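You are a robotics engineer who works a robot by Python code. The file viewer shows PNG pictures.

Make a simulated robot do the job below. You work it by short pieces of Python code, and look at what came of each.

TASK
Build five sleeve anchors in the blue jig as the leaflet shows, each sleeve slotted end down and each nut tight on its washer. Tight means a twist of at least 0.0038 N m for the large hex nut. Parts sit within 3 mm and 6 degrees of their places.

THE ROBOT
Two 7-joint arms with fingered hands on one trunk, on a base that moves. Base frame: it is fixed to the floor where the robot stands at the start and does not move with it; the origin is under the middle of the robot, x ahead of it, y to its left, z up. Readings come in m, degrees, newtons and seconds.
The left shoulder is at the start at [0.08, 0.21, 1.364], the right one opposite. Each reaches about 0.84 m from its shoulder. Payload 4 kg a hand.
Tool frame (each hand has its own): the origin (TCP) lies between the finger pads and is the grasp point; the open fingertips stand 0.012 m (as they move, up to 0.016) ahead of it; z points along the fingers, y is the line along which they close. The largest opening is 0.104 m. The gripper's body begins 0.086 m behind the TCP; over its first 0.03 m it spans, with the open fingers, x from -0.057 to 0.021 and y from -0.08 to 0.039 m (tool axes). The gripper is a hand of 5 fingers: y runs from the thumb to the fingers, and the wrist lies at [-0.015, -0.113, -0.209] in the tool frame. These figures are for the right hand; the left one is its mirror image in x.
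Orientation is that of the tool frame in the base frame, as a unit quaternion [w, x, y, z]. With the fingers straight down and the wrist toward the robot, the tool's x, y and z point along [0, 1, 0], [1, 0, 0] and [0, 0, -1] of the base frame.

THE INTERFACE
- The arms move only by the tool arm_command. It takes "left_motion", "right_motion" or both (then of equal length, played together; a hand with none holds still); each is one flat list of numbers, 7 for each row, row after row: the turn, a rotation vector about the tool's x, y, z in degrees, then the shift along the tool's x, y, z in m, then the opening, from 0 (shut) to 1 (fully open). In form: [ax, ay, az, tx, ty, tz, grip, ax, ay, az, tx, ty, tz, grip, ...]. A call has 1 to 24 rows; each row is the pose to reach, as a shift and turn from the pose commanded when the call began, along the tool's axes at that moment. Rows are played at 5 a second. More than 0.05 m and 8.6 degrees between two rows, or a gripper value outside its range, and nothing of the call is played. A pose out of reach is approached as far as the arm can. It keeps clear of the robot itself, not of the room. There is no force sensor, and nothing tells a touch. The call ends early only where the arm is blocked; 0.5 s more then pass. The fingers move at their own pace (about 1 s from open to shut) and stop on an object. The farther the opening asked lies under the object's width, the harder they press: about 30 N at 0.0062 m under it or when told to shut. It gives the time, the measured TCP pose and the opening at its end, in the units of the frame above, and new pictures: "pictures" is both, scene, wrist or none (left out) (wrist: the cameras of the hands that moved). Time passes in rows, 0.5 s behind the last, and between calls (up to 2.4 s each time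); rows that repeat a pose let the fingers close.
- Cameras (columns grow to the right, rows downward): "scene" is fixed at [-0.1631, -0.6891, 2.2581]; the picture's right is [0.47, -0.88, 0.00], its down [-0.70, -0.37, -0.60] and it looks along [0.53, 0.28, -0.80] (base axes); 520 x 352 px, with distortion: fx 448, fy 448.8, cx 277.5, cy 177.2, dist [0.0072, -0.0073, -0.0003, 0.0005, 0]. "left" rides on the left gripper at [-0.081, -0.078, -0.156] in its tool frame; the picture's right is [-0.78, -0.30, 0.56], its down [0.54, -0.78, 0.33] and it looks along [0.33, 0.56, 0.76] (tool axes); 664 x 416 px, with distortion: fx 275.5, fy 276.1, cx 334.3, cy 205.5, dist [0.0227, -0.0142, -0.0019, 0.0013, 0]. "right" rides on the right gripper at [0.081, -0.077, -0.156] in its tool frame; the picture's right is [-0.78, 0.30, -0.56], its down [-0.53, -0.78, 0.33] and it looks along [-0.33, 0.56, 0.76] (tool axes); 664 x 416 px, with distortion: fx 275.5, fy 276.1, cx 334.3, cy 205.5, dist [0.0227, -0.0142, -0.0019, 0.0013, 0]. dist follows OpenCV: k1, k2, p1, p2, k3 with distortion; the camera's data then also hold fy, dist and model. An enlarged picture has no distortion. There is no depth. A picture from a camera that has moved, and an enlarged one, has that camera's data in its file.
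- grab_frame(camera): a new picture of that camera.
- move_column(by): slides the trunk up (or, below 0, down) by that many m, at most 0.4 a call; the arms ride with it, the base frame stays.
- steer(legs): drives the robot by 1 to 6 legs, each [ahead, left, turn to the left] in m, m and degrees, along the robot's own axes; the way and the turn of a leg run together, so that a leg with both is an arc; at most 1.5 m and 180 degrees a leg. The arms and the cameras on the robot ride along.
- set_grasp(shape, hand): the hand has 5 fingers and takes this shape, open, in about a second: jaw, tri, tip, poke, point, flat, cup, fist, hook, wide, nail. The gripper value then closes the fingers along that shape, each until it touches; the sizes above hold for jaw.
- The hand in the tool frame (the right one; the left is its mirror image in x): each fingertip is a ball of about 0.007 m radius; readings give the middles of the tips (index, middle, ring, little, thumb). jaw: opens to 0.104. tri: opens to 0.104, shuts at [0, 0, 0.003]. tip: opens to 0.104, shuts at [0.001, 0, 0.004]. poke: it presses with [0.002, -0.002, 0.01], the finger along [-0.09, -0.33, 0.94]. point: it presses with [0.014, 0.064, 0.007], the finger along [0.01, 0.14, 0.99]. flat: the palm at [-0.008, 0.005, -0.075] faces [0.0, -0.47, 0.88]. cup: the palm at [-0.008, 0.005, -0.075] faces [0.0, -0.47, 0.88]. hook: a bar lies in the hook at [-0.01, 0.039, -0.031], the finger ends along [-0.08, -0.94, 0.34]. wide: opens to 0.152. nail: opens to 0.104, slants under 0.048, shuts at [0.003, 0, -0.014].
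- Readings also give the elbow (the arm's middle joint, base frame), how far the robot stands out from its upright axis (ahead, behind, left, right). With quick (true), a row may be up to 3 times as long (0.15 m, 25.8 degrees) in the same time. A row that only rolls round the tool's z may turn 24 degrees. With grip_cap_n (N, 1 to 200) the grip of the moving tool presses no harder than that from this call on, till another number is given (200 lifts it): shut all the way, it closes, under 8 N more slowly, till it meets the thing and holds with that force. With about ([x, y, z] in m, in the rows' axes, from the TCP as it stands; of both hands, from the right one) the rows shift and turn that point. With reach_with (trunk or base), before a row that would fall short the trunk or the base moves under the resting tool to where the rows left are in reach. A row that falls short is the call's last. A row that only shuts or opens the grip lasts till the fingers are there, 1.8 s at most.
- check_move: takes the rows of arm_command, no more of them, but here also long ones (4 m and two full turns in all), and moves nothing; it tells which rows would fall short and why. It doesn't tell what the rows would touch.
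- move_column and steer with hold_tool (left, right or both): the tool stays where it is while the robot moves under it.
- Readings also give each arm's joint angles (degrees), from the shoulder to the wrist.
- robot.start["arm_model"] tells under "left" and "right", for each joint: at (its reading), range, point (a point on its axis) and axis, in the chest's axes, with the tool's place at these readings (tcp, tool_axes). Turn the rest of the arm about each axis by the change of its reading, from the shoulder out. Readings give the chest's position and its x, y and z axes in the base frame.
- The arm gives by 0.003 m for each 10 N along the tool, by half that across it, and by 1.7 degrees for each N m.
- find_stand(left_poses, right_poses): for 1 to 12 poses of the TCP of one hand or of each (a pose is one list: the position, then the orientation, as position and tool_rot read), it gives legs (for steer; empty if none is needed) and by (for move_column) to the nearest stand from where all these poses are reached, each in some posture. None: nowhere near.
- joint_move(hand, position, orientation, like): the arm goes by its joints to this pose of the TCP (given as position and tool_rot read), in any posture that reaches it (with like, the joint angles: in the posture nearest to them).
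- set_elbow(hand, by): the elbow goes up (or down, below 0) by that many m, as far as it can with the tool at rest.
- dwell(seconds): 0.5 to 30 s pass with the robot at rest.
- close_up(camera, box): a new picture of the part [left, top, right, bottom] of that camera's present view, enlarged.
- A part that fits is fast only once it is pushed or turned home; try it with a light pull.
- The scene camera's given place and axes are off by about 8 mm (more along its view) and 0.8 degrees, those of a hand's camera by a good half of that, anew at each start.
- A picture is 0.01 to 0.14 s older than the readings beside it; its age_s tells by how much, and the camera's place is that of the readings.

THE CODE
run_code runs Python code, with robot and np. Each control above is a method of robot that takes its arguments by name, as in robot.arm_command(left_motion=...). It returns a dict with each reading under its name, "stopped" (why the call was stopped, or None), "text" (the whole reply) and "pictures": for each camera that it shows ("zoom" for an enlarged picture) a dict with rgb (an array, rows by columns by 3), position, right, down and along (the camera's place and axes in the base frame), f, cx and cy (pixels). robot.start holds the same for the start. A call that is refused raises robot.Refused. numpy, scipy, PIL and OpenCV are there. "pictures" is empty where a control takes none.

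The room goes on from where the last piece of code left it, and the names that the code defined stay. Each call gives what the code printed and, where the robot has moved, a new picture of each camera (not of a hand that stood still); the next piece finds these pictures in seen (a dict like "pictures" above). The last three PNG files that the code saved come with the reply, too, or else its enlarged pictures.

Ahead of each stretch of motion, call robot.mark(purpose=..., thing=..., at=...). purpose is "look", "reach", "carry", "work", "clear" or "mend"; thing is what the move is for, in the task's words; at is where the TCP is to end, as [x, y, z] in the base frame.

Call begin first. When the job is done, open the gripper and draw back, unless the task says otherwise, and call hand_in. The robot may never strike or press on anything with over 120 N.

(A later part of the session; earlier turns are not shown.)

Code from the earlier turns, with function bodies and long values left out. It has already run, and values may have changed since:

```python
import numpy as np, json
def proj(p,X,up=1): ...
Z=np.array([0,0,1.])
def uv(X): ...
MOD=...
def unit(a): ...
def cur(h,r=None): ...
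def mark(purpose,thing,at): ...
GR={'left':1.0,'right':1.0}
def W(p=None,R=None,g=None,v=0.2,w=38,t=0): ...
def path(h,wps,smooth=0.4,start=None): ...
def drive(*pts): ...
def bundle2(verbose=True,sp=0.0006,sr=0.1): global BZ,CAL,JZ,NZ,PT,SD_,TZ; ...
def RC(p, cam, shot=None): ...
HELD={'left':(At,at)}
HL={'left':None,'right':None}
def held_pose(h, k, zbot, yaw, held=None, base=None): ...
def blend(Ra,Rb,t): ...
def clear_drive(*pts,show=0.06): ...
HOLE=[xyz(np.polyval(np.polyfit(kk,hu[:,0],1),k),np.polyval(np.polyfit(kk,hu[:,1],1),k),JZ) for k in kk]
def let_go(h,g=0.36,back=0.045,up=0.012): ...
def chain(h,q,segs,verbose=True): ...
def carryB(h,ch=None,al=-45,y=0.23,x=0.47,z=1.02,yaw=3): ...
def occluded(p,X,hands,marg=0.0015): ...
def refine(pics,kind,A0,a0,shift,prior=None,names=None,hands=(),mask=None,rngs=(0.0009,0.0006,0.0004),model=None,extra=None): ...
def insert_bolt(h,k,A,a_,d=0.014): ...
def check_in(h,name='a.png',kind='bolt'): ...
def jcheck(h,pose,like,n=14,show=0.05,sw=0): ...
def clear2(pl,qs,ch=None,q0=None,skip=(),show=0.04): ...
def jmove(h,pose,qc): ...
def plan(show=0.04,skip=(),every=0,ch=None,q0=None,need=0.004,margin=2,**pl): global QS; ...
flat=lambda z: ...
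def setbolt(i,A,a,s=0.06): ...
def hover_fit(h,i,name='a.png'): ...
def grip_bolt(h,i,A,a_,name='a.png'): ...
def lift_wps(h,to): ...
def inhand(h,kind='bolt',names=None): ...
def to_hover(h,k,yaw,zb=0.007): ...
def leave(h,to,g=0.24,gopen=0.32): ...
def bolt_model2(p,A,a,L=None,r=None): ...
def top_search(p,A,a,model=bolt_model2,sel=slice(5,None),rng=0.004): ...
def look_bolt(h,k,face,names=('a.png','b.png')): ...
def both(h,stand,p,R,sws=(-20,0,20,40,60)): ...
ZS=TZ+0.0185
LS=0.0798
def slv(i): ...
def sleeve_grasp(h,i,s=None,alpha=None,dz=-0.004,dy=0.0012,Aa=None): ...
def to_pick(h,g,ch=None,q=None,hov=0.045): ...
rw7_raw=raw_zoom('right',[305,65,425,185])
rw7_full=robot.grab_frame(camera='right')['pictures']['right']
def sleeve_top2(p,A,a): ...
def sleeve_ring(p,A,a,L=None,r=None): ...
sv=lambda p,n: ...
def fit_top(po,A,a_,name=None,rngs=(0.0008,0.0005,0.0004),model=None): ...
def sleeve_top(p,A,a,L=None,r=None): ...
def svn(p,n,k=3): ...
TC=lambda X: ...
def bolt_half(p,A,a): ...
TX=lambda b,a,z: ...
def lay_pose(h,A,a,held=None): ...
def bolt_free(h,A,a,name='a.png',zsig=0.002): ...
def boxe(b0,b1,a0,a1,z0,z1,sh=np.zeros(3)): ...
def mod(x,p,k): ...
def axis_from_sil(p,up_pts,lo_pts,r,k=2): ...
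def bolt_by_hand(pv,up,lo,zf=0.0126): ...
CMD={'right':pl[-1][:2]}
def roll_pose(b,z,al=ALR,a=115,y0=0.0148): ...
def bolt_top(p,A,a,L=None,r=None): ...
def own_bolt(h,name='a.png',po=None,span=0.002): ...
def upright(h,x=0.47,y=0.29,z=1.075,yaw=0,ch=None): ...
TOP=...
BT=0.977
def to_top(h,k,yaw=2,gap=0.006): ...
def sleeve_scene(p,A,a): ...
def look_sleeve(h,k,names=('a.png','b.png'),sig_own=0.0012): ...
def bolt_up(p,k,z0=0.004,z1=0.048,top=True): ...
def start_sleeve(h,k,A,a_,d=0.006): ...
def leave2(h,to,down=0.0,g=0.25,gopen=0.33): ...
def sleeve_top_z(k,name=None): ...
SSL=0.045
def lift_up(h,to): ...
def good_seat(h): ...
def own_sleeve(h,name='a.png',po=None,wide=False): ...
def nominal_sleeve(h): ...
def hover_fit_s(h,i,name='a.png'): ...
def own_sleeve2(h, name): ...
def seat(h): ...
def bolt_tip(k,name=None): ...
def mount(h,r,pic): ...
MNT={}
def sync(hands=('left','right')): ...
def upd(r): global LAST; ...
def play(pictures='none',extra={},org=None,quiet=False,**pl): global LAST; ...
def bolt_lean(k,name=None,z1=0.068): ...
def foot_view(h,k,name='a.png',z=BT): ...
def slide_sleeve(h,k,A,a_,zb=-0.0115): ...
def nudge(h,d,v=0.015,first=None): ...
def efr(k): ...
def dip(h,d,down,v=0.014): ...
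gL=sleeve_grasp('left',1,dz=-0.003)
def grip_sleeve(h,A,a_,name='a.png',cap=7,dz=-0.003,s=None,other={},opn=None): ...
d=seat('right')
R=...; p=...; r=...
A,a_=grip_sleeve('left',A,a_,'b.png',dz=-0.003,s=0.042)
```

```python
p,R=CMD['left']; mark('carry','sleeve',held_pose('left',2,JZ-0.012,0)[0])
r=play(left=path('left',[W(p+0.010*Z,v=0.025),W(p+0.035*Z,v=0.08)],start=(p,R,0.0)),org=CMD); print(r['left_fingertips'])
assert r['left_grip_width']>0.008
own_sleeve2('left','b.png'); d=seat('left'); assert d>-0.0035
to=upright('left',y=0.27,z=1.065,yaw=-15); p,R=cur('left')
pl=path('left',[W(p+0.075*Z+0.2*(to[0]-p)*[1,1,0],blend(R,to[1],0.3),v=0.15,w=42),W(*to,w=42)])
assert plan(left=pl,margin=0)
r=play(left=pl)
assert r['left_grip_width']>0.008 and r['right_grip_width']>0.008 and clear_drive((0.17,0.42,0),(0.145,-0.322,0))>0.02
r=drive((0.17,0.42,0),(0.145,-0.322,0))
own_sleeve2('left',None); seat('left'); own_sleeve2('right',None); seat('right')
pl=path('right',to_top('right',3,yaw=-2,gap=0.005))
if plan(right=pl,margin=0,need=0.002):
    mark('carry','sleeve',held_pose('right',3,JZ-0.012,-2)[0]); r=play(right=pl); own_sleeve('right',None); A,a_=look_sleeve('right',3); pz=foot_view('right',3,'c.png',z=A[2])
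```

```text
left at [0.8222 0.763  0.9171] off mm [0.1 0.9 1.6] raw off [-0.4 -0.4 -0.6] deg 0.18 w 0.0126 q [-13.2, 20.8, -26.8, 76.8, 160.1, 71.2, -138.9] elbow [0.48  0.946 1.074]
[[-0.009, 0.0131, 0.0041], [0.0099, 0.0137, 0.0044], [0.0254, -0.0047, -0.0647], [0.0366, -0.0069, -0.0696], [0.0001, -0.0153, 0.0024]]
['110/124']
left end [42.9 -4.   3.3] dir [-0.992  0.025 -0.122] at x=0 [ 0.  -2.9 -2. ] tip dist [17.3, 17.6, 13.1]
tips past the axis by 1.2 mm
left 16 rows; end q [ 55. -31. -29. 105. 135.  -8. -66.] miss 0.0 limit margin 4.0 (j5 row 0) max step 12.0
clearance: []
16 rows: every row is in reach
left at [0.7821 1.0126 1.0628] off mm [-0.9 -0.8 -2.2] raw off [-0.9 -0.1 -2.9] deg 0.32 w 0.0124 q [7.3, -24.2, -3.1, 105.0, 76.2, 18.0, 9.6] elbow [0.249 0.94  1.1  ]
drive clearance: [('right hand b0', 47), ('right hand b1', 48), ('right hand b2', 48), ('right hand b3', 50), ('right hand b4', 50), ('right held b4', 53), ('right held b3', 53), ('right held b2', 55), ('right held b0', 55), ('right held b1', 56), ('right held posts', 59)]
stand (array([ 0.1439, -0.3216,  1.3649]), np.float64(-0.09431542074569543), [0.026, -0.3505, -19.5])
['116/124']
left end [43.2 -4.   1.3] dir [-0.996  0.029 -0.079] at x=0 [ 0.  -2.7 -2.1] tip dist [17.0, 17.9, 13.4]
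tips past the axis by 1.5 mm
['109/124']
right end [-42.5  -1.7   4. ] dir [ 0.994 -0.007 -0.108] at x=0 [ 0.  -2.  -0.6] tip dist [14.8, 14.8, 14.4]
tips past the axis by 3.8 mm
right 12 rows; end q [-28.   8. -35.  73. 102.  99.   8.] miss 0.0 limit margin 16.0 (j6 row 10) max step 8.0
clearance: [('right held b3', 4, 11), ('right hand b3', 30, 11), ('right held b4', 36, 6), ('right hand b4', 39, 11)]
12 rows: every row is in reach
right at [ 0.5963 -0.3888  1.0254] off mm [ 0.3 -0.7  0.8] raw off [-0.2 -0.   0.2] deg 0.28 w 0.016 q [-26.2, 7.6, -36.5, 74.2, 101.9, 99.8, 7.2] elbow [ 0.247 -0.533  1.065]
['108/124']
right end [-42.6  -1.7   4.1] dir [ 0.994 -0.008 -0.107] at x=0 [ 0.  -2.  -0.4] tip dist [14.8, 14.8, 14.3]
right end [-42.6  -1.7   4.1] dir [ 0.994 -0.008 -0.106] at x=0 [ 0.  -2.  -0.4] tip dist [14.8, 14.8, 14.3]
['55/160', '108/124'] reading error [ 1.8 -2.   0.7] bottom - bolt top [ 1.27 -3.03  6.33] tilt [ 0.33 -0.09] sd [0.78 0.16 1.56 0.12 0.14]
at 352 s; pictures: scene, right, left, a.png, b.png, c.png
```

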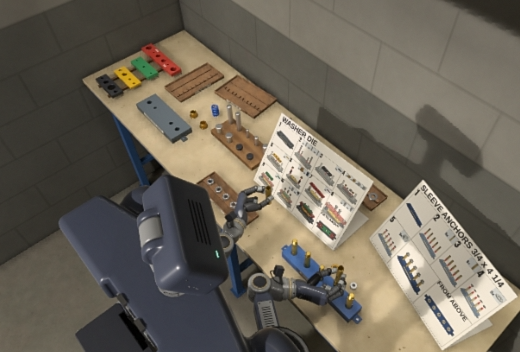

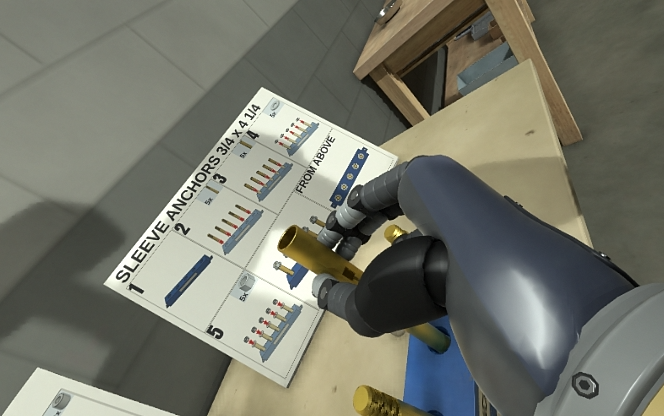

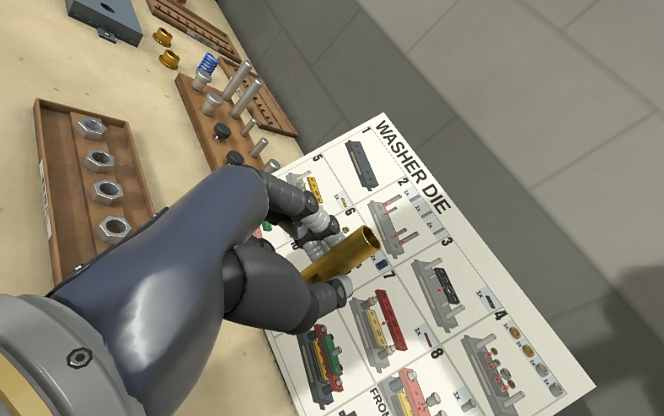

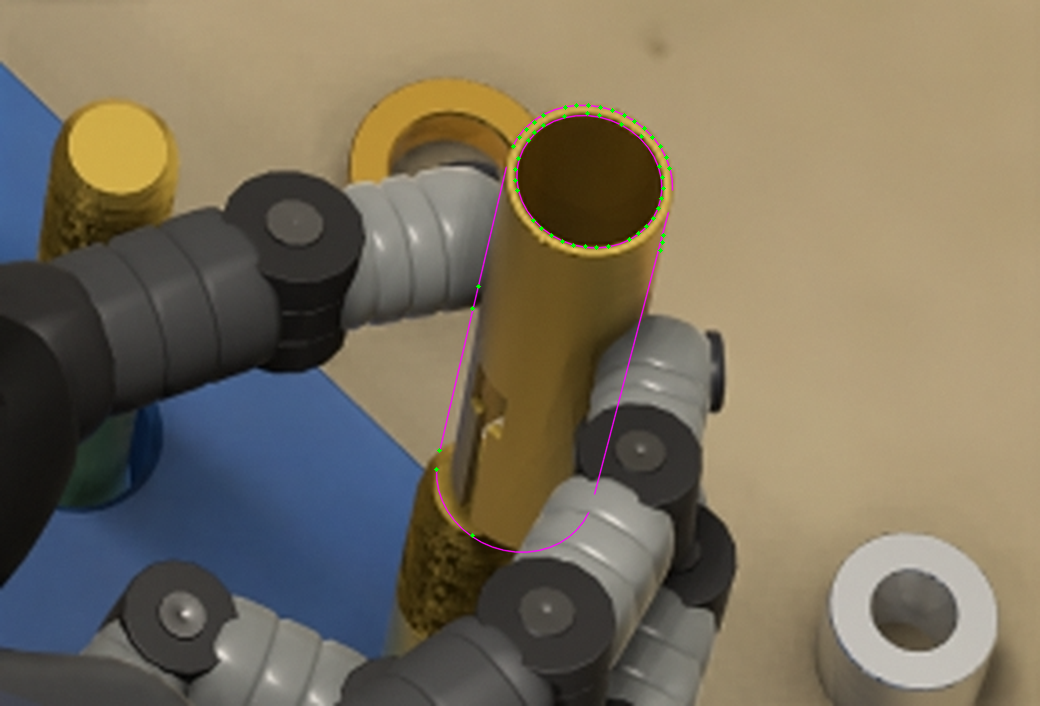

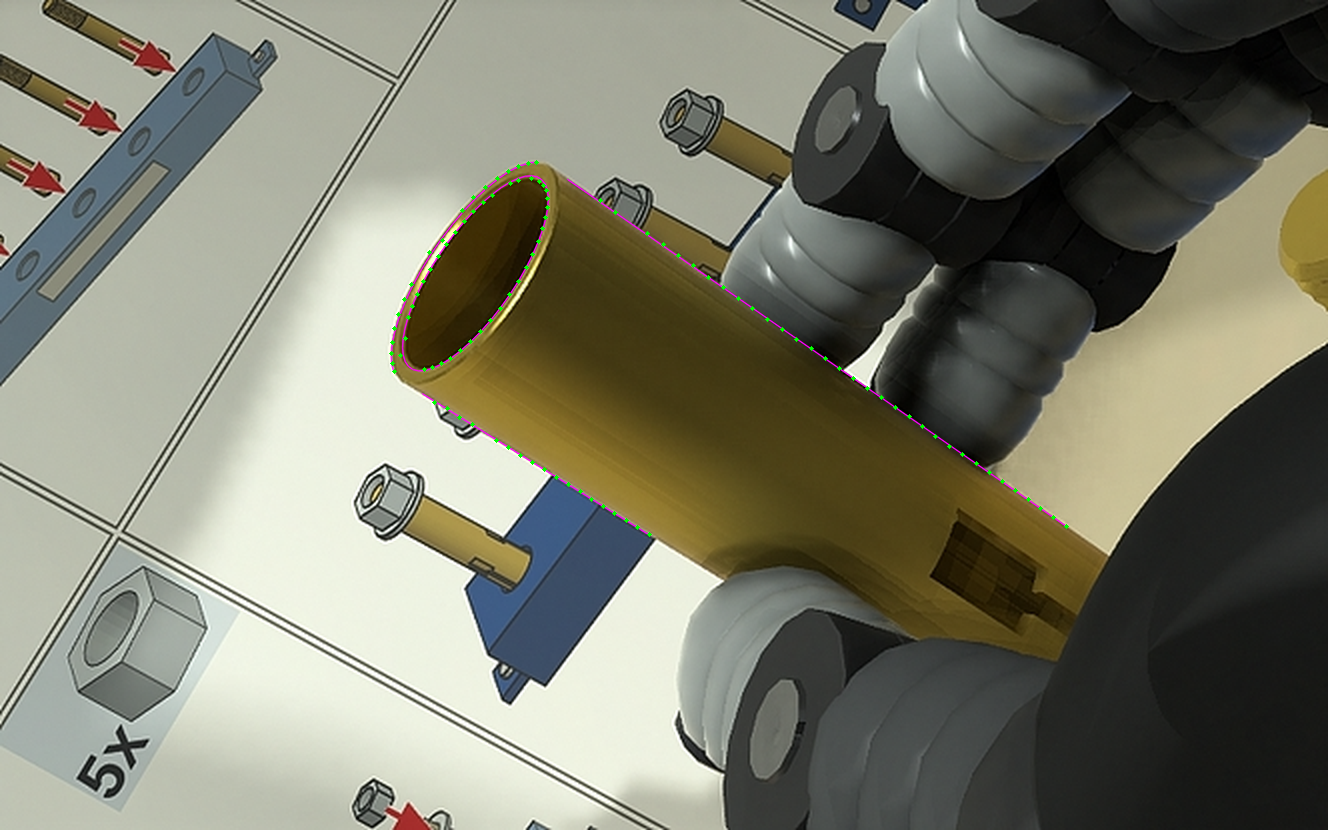

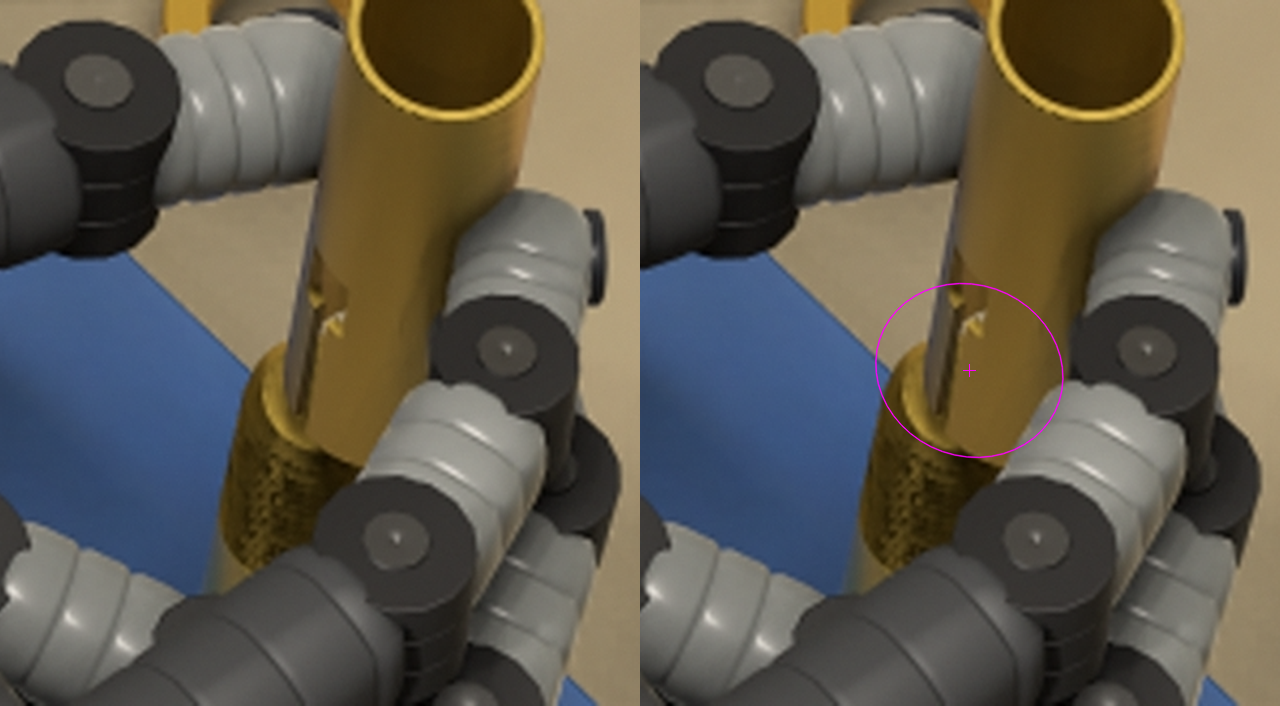

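```python
import inspect,time
pz=foot_view('right',3,'a.png',z=BT+0.002)
```

```text
at 352 s; pictures: a.png
```

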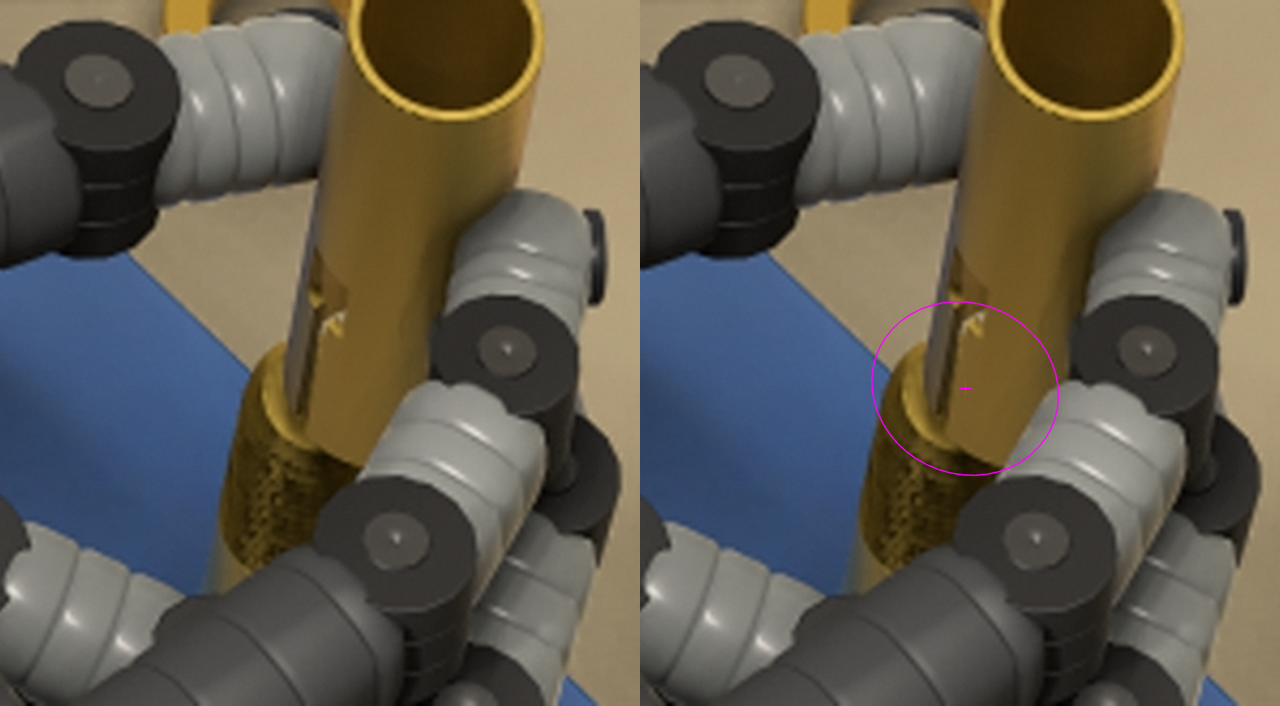

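```python
ef,er=efr(3)
d=-0.005*er+0.001*ef-0.004*Z
mark('carry','sleeve',CMD['right'][0]+d)
nudge('right',d)
A2,a_=own_sleeve('right','b.png')
print('foot-tip',(uv(A2-np.r_[TOP[3][:2],BT])*1000).round(1),'tilt',np.degrees(uv(a_)[:2]).round(1))
pz=foot_view('right',3,'a.png',z=BT+0.002)
```

```text
right at [ 0.5949 -0.3829  1.0211] off mm [0.6 0.4 0.4] raw off [-1.3 -2.1  0.6] deg 0.19 w 0.016 q [-27.3, 8.5, -36.9, 72.8, 102.8, 100.8, 8.1] elbow [ 0.252 -0.53   1.064]
['112/124']
right end [-42.6  -1.7   4.1] dir [ 0.994 -0.008 -0.106] at x=0 [ 0.  -2.  -0.4] tip dist [14.8, 14.8, 14.3]
foot-tip [-1.9  4.7  1.3] tilt [ 0.3 -0. ]
at 353 s; pictures: scene, right, b.png, a.png
```

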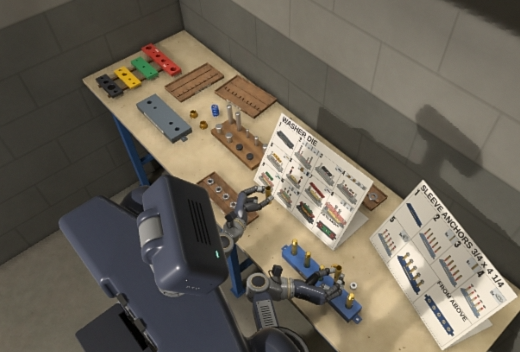

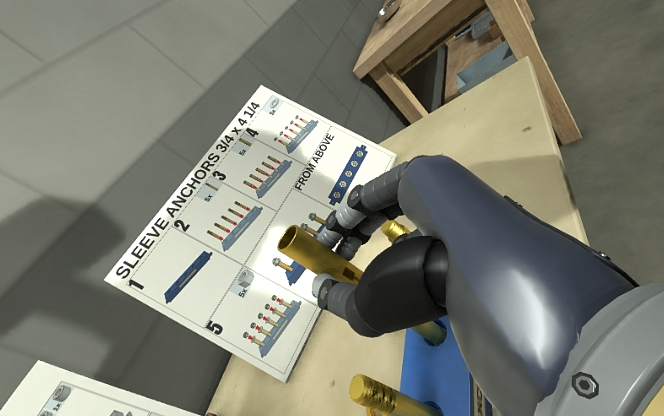

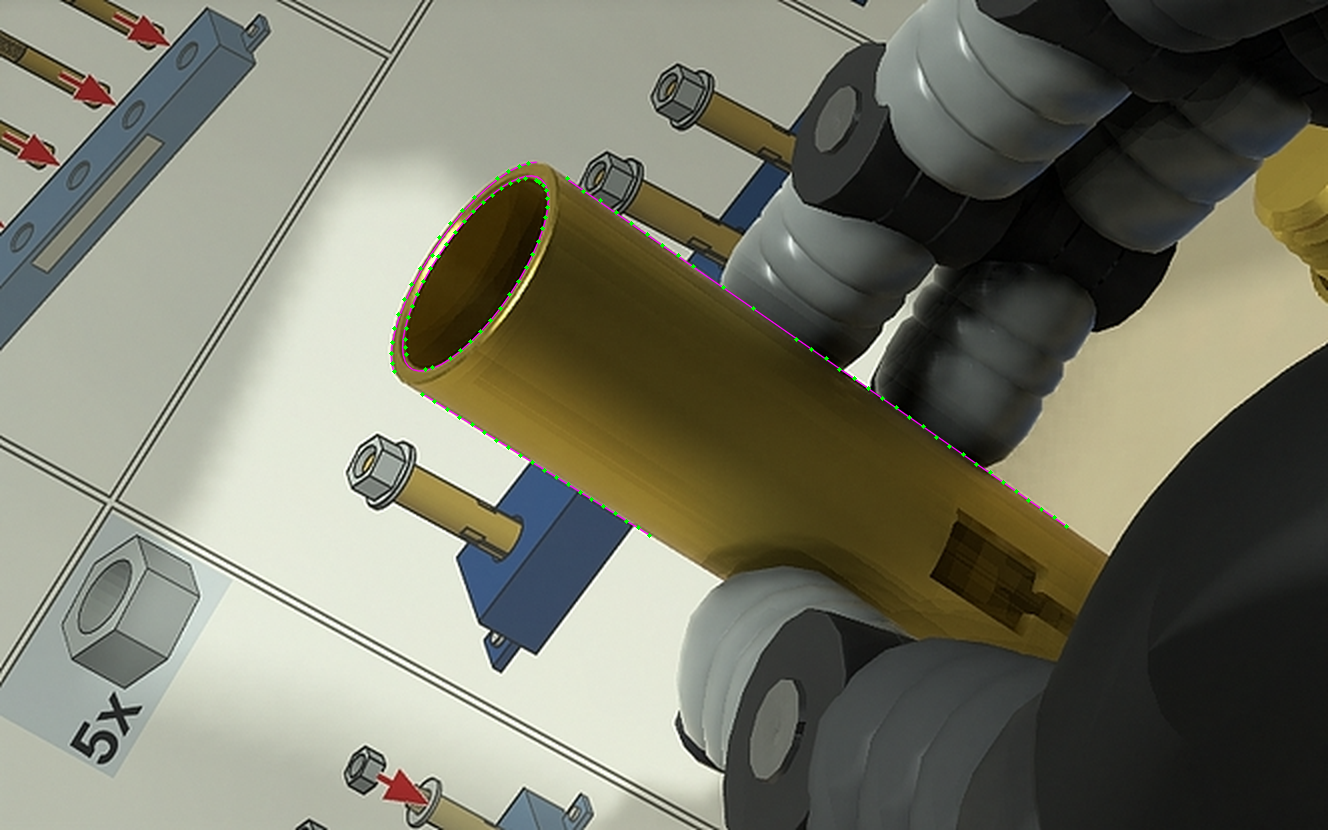

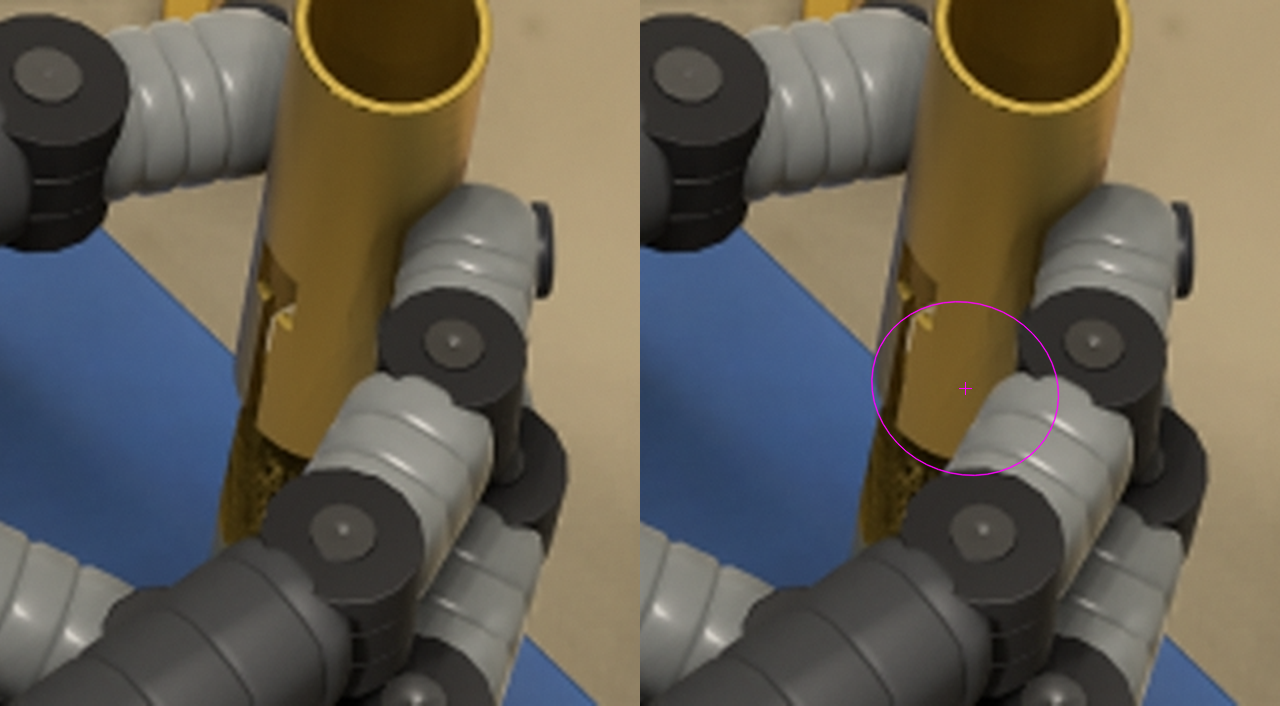

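```python
H0=HELD['right']
A3,a3=look_sleeve('right',3,names=('a.png','b.png'))
HELD['right']=H0
c=np.r_[TOP[3][:2],BT+0.002]
for d in (er,ef,Z): print((proj(pz,np.array([c+0.001*d]))-proj(pz,np.array([c])))*2)
print(uv(er),uv(ef),uv(TOP[3]),uv(HOLE[3]))
```

```text
right end [-42.5  -1.6   4.3] dir [ 0.994 -0.009 -0.109] at x=0 [ 0.  -2.  -0.3] tip dist [14.7, 14.7, 14.3]
['51/160', '110/124'] reading error [ 1.8 -2.8  0.7] bottom - bolt top [0.08 1.76 2.08] tilt [0.1  0.08] sd [0.76 0.16 1.53 0.15 0.13]
[[9.6116 2.5839]]
[[ 2.0407 -8.7612]]
[[ 0.9704 -4.1662]]
[ 0.5234 -0.8521  0.    ] [ 0.8521  0.5234 -0.    ] [ 0.5963 -0.3856  0.977 ] [ 0.5956 -0.3861  0.8955]
at 353 s; pictures: a.png, b.png
```

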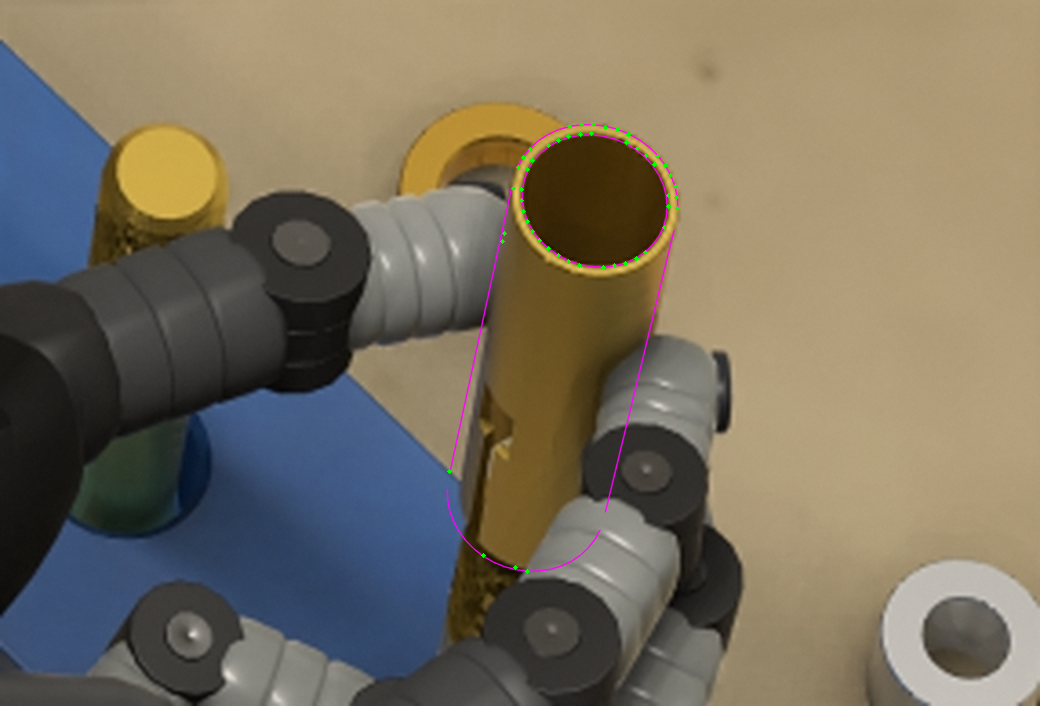

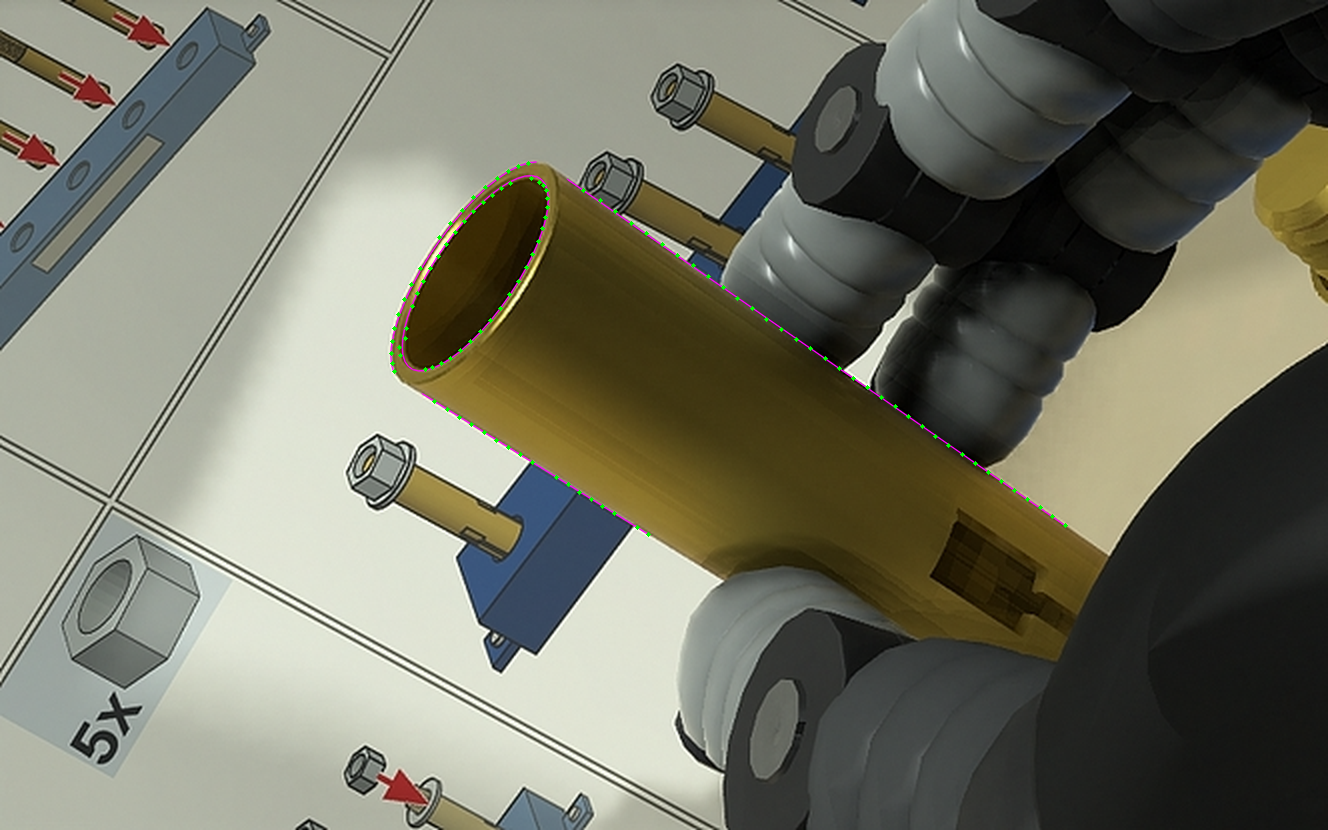

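```python
d=-0.0011*ef-0.0002*er
mark('carry','sleeve',CMD['right'][0]+d-0.007*Z)
dip('right',d,0.007)
A2,a_=own_sleeve('right','b.png')
print('foot-tip',(uv(A2-np.r_[TOP[3][:2],BT])*1000).round(1),'tilt',np.degrees(uv(a_)[:2]).round(1))
pz=foot_view('right',3,'a.png',z=BT-0.005)
```

```text
right at [ 0.5944 -0.3838  1.0136] off mm [ 1.2 -0.1 -0.1] raw off [ 0.2 -0.5 -0.5] deg 0.34 w 0.016 q [-27.6, 8.6, -36.8, 71.3, 103.2, 100.8, 9.6] elbow [ 0.252 -0.53   1.063]
['109/124']
right end [-42.6  -1.5   3.6] dir [ 0.995 -0.013 -0.096] at x=0 [ 0.  -2.1 -0.5] tip dist [14.8, 14.8, 14.3]
foot-tip [-3.   3.6 -6.1] tilt [1.  0.3]
at 354 s; pictures: scene, right, b.png, a.png
```

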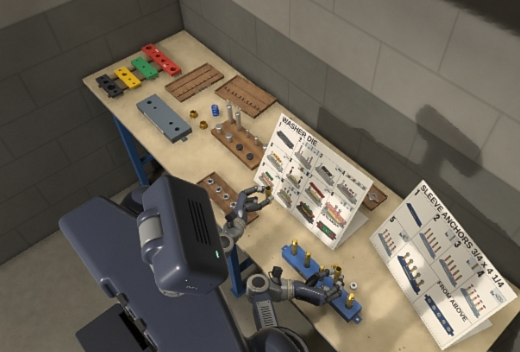

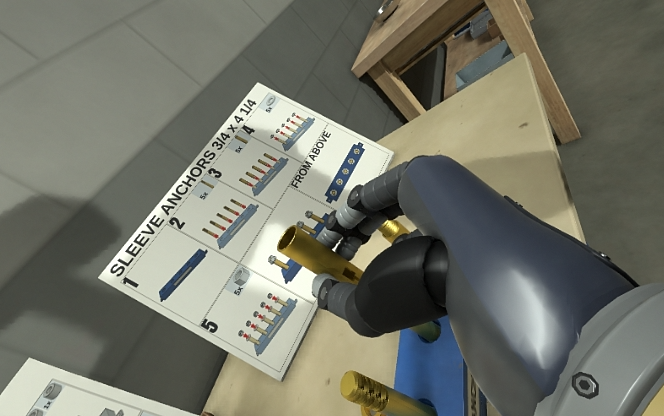

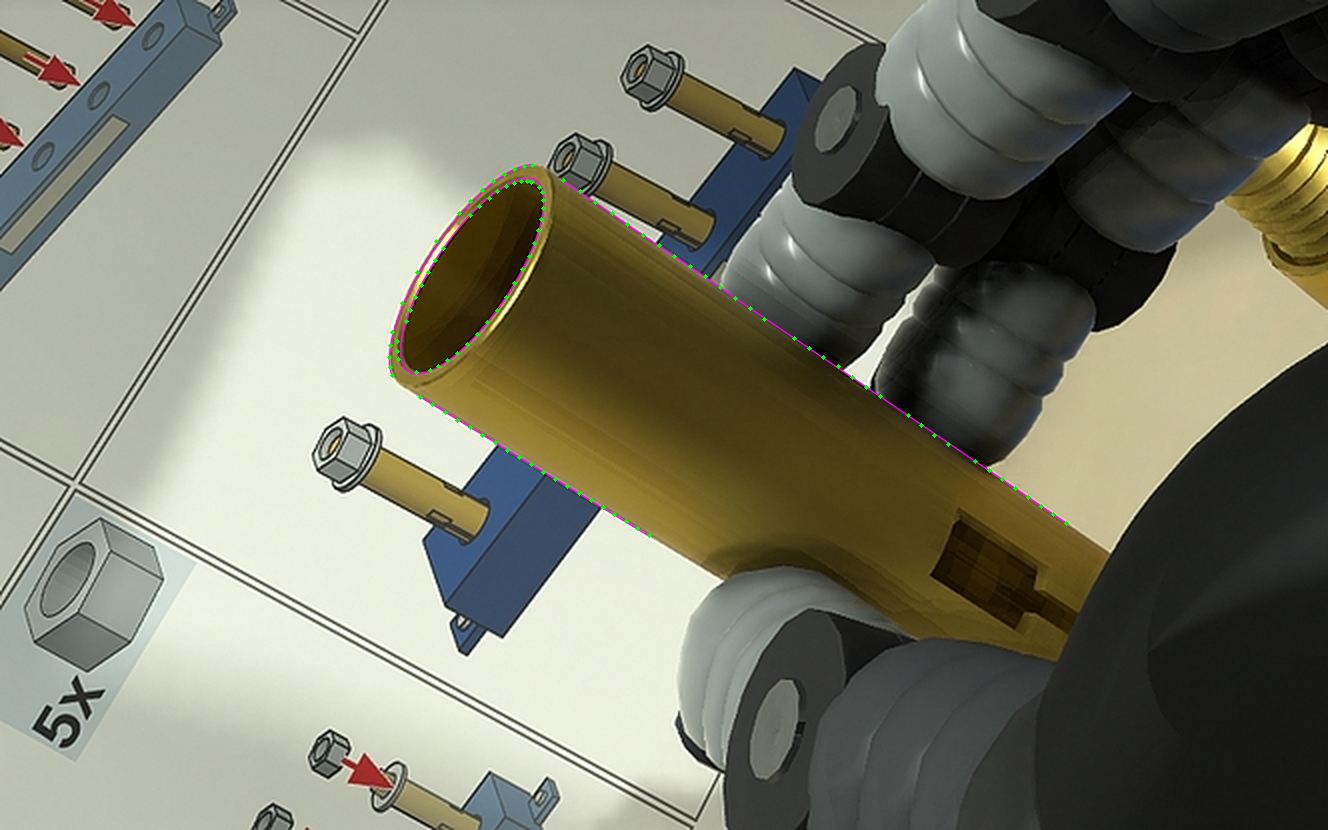

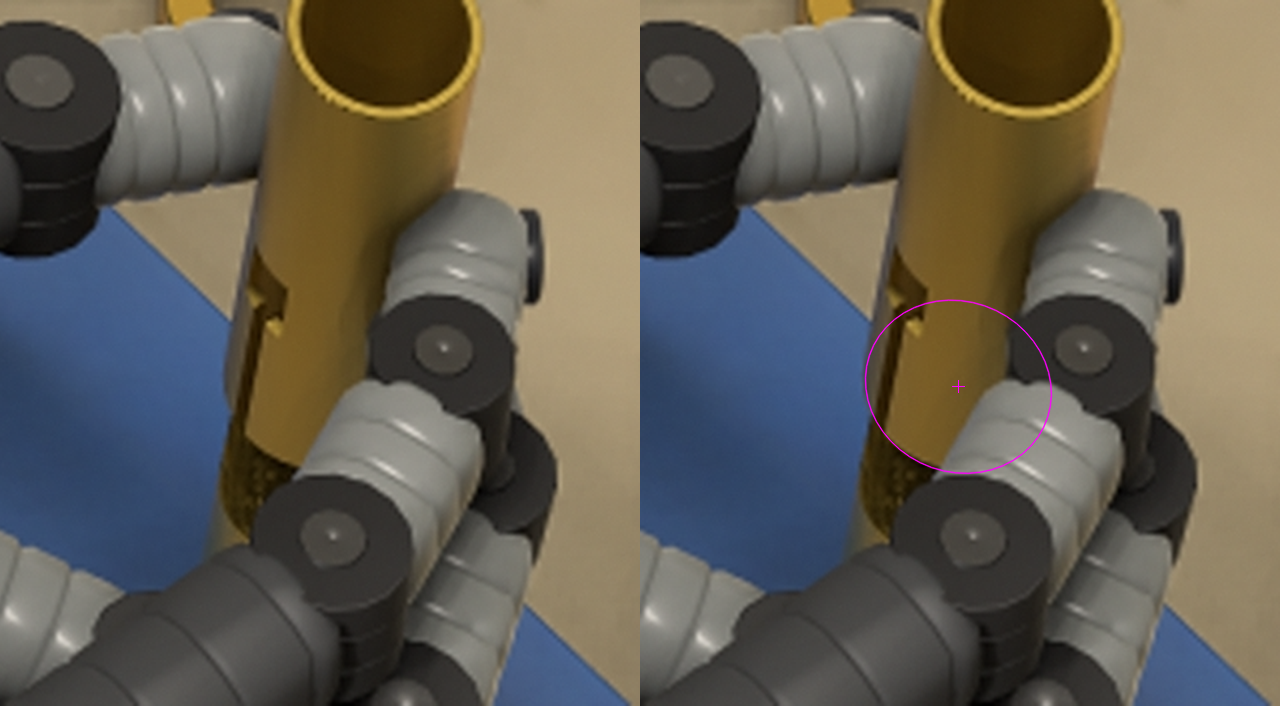

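```python
p,R=CMD['right']
Af=np.r_[TOP[3][:2],A2[2]+0.0005]
drop=Af[2]-(JZ-0.0115)
cor=np.r_[(HOLE[3]-TOP[3])[:2]*0.5,0]
pl=path('right',[W(p+cor-0.008*Z,v=0.02),W(p+cor-(drop-0.02)*Z,v=0.05),W(p+cor-drop*Z,v=0.025)],start=(p,R,GR['right']))
HL['right']=None
print(drop)
if plan(right=pl,skip=('b3',),need=0.001):
    mark('carry','sleeve',pl[-1][0]); play(right=pl,org=CMD); check_in('right',kind='sleeve')
```

```text
0.08739207349824252
right 14 rows; end q [-34.  15. -37.  47. 112. 100.  29.] miss 0.0 limit margin 14.0 (j6 row 0) max step 3.0
clearance: [('right hand jig', 7, 13), ('right hand table', 17, 13), ('right hand b2', 18, 13), ('right hand b4', 23, 7)]
14 rows: every row is in reach
right at [ 0.5937 -0.3863  0.9254] off mm [ 0.8 -2.3 -0.9] raw off [ 1.4 -1.5  0.2] deg 0.24 w 0.016 q [-34.5, 14.0, -36.2, 48.2, 111.4, 99.5, 28.3] elbow [ 0.276 -0.51   1.07 ]
at 357 s; pictures: scene, right, a.png
```

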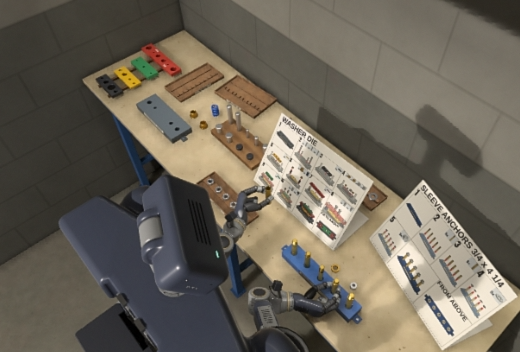

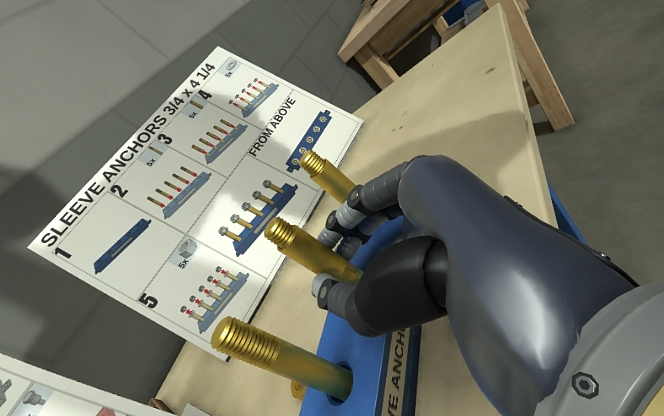

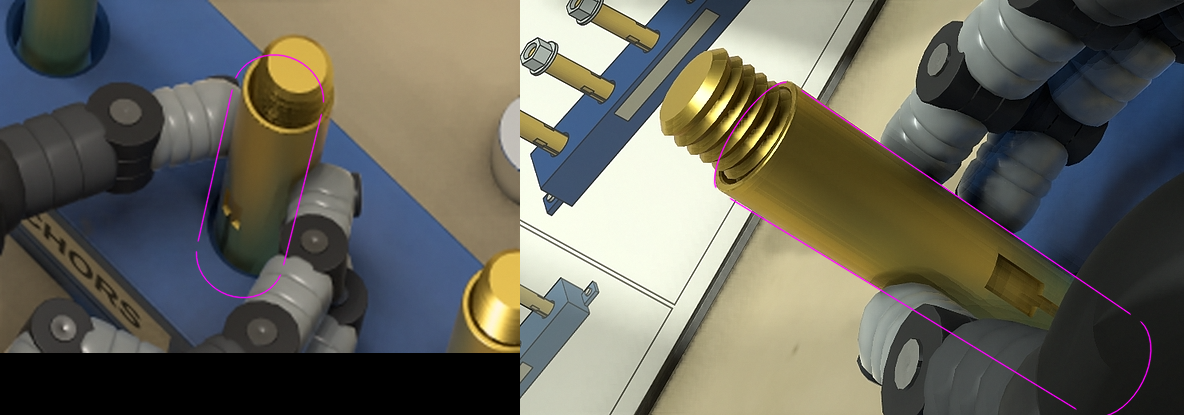

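```python
A_,a_=own_sleeve('left','b.png')
pr=path('right',leave2('right',carryB('right',y=0.27,z=1.03),0.002))
pll=path('left',[W(t=1.8)]+to_top('left',2,yaw=0,gap=0.005))
print(len(pr),len(pll))
ok=plan(right=pr,left=pll,skip=('b3','b2'),need=0.001)
```

```text
['110/124']
left end [43.4 -4.2  1.2] dir [-0.996  0.023 -0.087] at x=0 [ 0.  -3.2 -2.6] tip dist [17.7, 17.4, 13.8]
17 22
right 17 rows; end q [ -9.  -3.  -5. 109. 131.  79. -59.] miss 0.0 limit margin 11.0 (j6 row 8) max step 14.0
left 22 rows; end q [-27.  23. -58.  61. 120. 112.  13.] miss 0.0 limit margin 3.0 (j6 row 19) max step 16.0
clearance: [('L hand R wrist', -2, 19), ('right hand jig', 5, 2), ('right hand table', 14, 2), ('right hand b4', 15, 5), ('L wrist R fore', 16, 18), ('L hand R fore', 20, 19), ('L wrist R wrist', 25, 17), ('left held b1', 34, 16), ('left hand b1', 36, 21), ('left held b0', 36, 14), ('L fore R fore', 36, 18)]
22 rows: every row is in reach
NOT OK
at 357 s; pictures: scene, b.png
```

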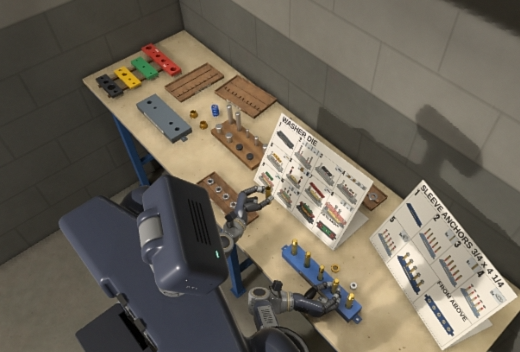

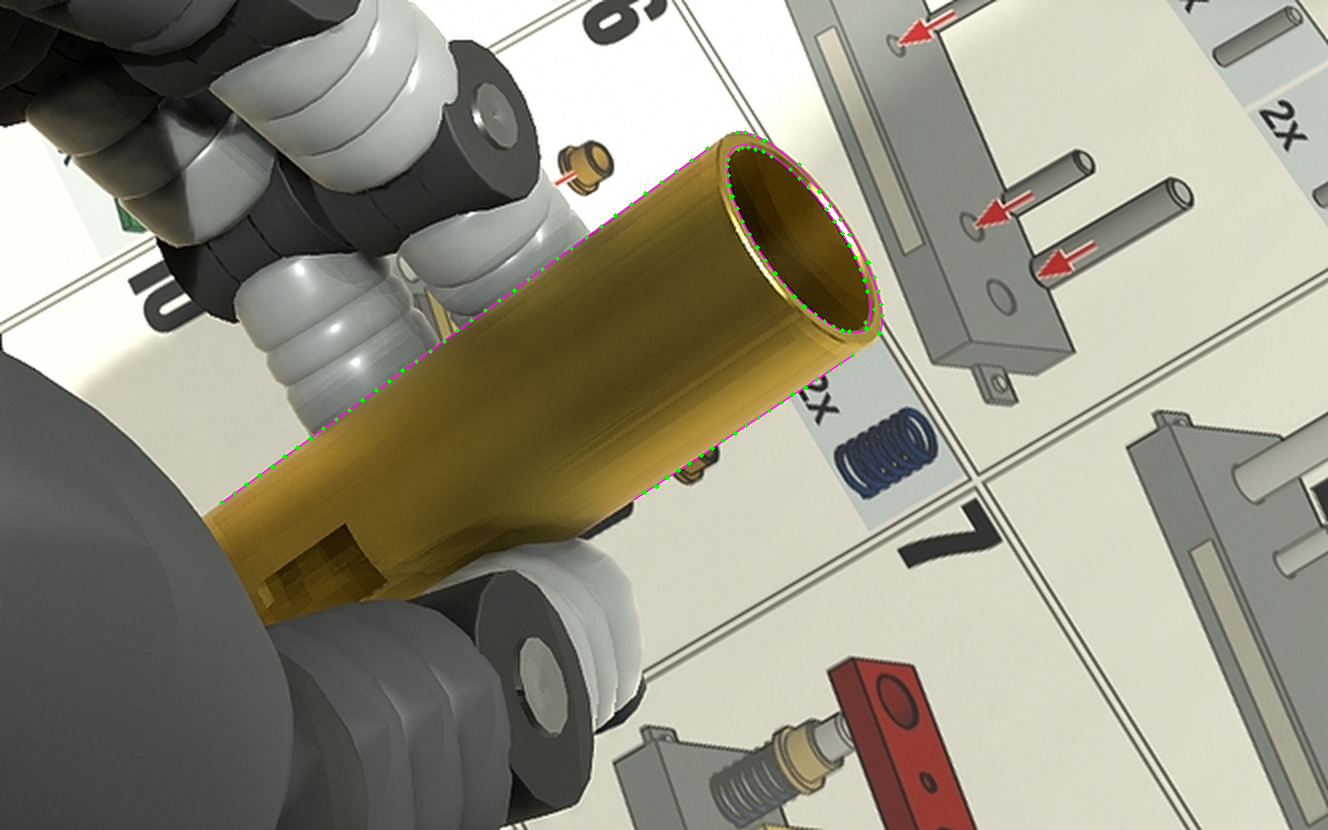

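```python
print(MOD['right']['rng']*180/np.pi)
print(robot.start['arm_model']['right'])
print(robot.start['text'][-1500:])
svn(RC(rw7_raw,'right'),'a.png',2)
svn(RC(rw7_full,'right') if 'dist' in rw7_full or True else rw7_full,'b.png',2)
```

```text
[[-107.  107.]
 [ -66.  124.]
 [-147.  147.]
 [   2.  147.]
 [-164.  164.]
 [-115.  115.]
 [-172.  172.]]
{'at': [12.27, 3.02, 20.03, 141.52, 19.24, -110.86, -20.2], 'range': [[-107.0, 107.0], [-66.0, 124.0], [-147.0, 147.0], [2.0, 147.0], [-164.0, 164.0], [-115.0, 115.0], [-172.0, 172.0]], 'point': [[0.0769, -0.2093, 0.0704], [0.0771, -0.2093, 0.0004], [0.0819, -0.2104, -0.0895], [0.0763, -0.2021, -0.3002], [0.1088, -0.2247, -0.2105], [0.2074, -0.2906, -0.0445], [0.2497, -0.2906, -0.1002]], 'axis': [[0.0021, -0.0005, -1.0], [-0.2125, -0.9772, 0.0], [0.0536, -0.0117, -0.9985], [-0.5338, -0.8454, -0.0188], [0.4831, -0.3231, 0.8138], [-0.2753, -0.9383, -0.2091], [0.6046, 0.0001, -0.7965]], 'slides': [False, False, False, False, False, False, False], 'tcp': [0.3216, -0.2755, -0.2533], 'tool_axes': [[0.0002, 1.0, 0.0003], [1.0, -0.0002, 0.0035], [0.0035, 0.0003, -1.0]]}
time_s: 0.0
left_position: [0.5893, 0.0556, 1.1175]
left_tool_rot: [0.0, 0.707, 0.707, -0.001]
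left_grip_width: 0.1034
left_shape: jaw
left_fingertips: [[-0.0057, 0.0577, 0.0029], [0.0106, 0.0598, 0.0038], [0.0275, 0.0601, 0.0], [0.0427, 0.057, -0.0191], [0.0004, -0.059, 0.0021]]
left_joint angles: [-15.2, 43.1, -6.3, 84.1, -8.3, -92.1, 18.2]
left_elbow: [0.2648, 0.1604, 1.1325]
right_position: [0.3257, -0.2764, 1.1093]
right_tool_rot: [-0.001, 0.707, 0.707, 0.0]
right_grip_width: 0.1038
right_shape: jaw
right_fingertips: [[0.0057, 0.0576, 0.0033], [-0.0114, 0.0593, 0.0041], [-0.0275, 0.059, 0.0002], [-0.0432, 0.0566, -0.019], [0.0005, -0.058, 0.0019]]
right_joint angles: [12.3, 3.0, 20.0, 141.5, 19.2, -110.9, -20.2]
right_elbow: [0.0811, -0.2047, 1.0626]
trunk travel left (down, up): [-0.739, 0.101]
robot x, y, heading: [0.0027, 0.0005, -0.3]
stands out: [0.666, 0.27, 0.289, 0.339]
chest position: [0.0029, -0.0011, 1.3633]
chest axes: [[1.0, 0.0, -0.0021], [0.0, 1.0, 0.0005], [0.0021, -0.0005, 1.0]]
at 357 s; pictures: a.png, b.png
```

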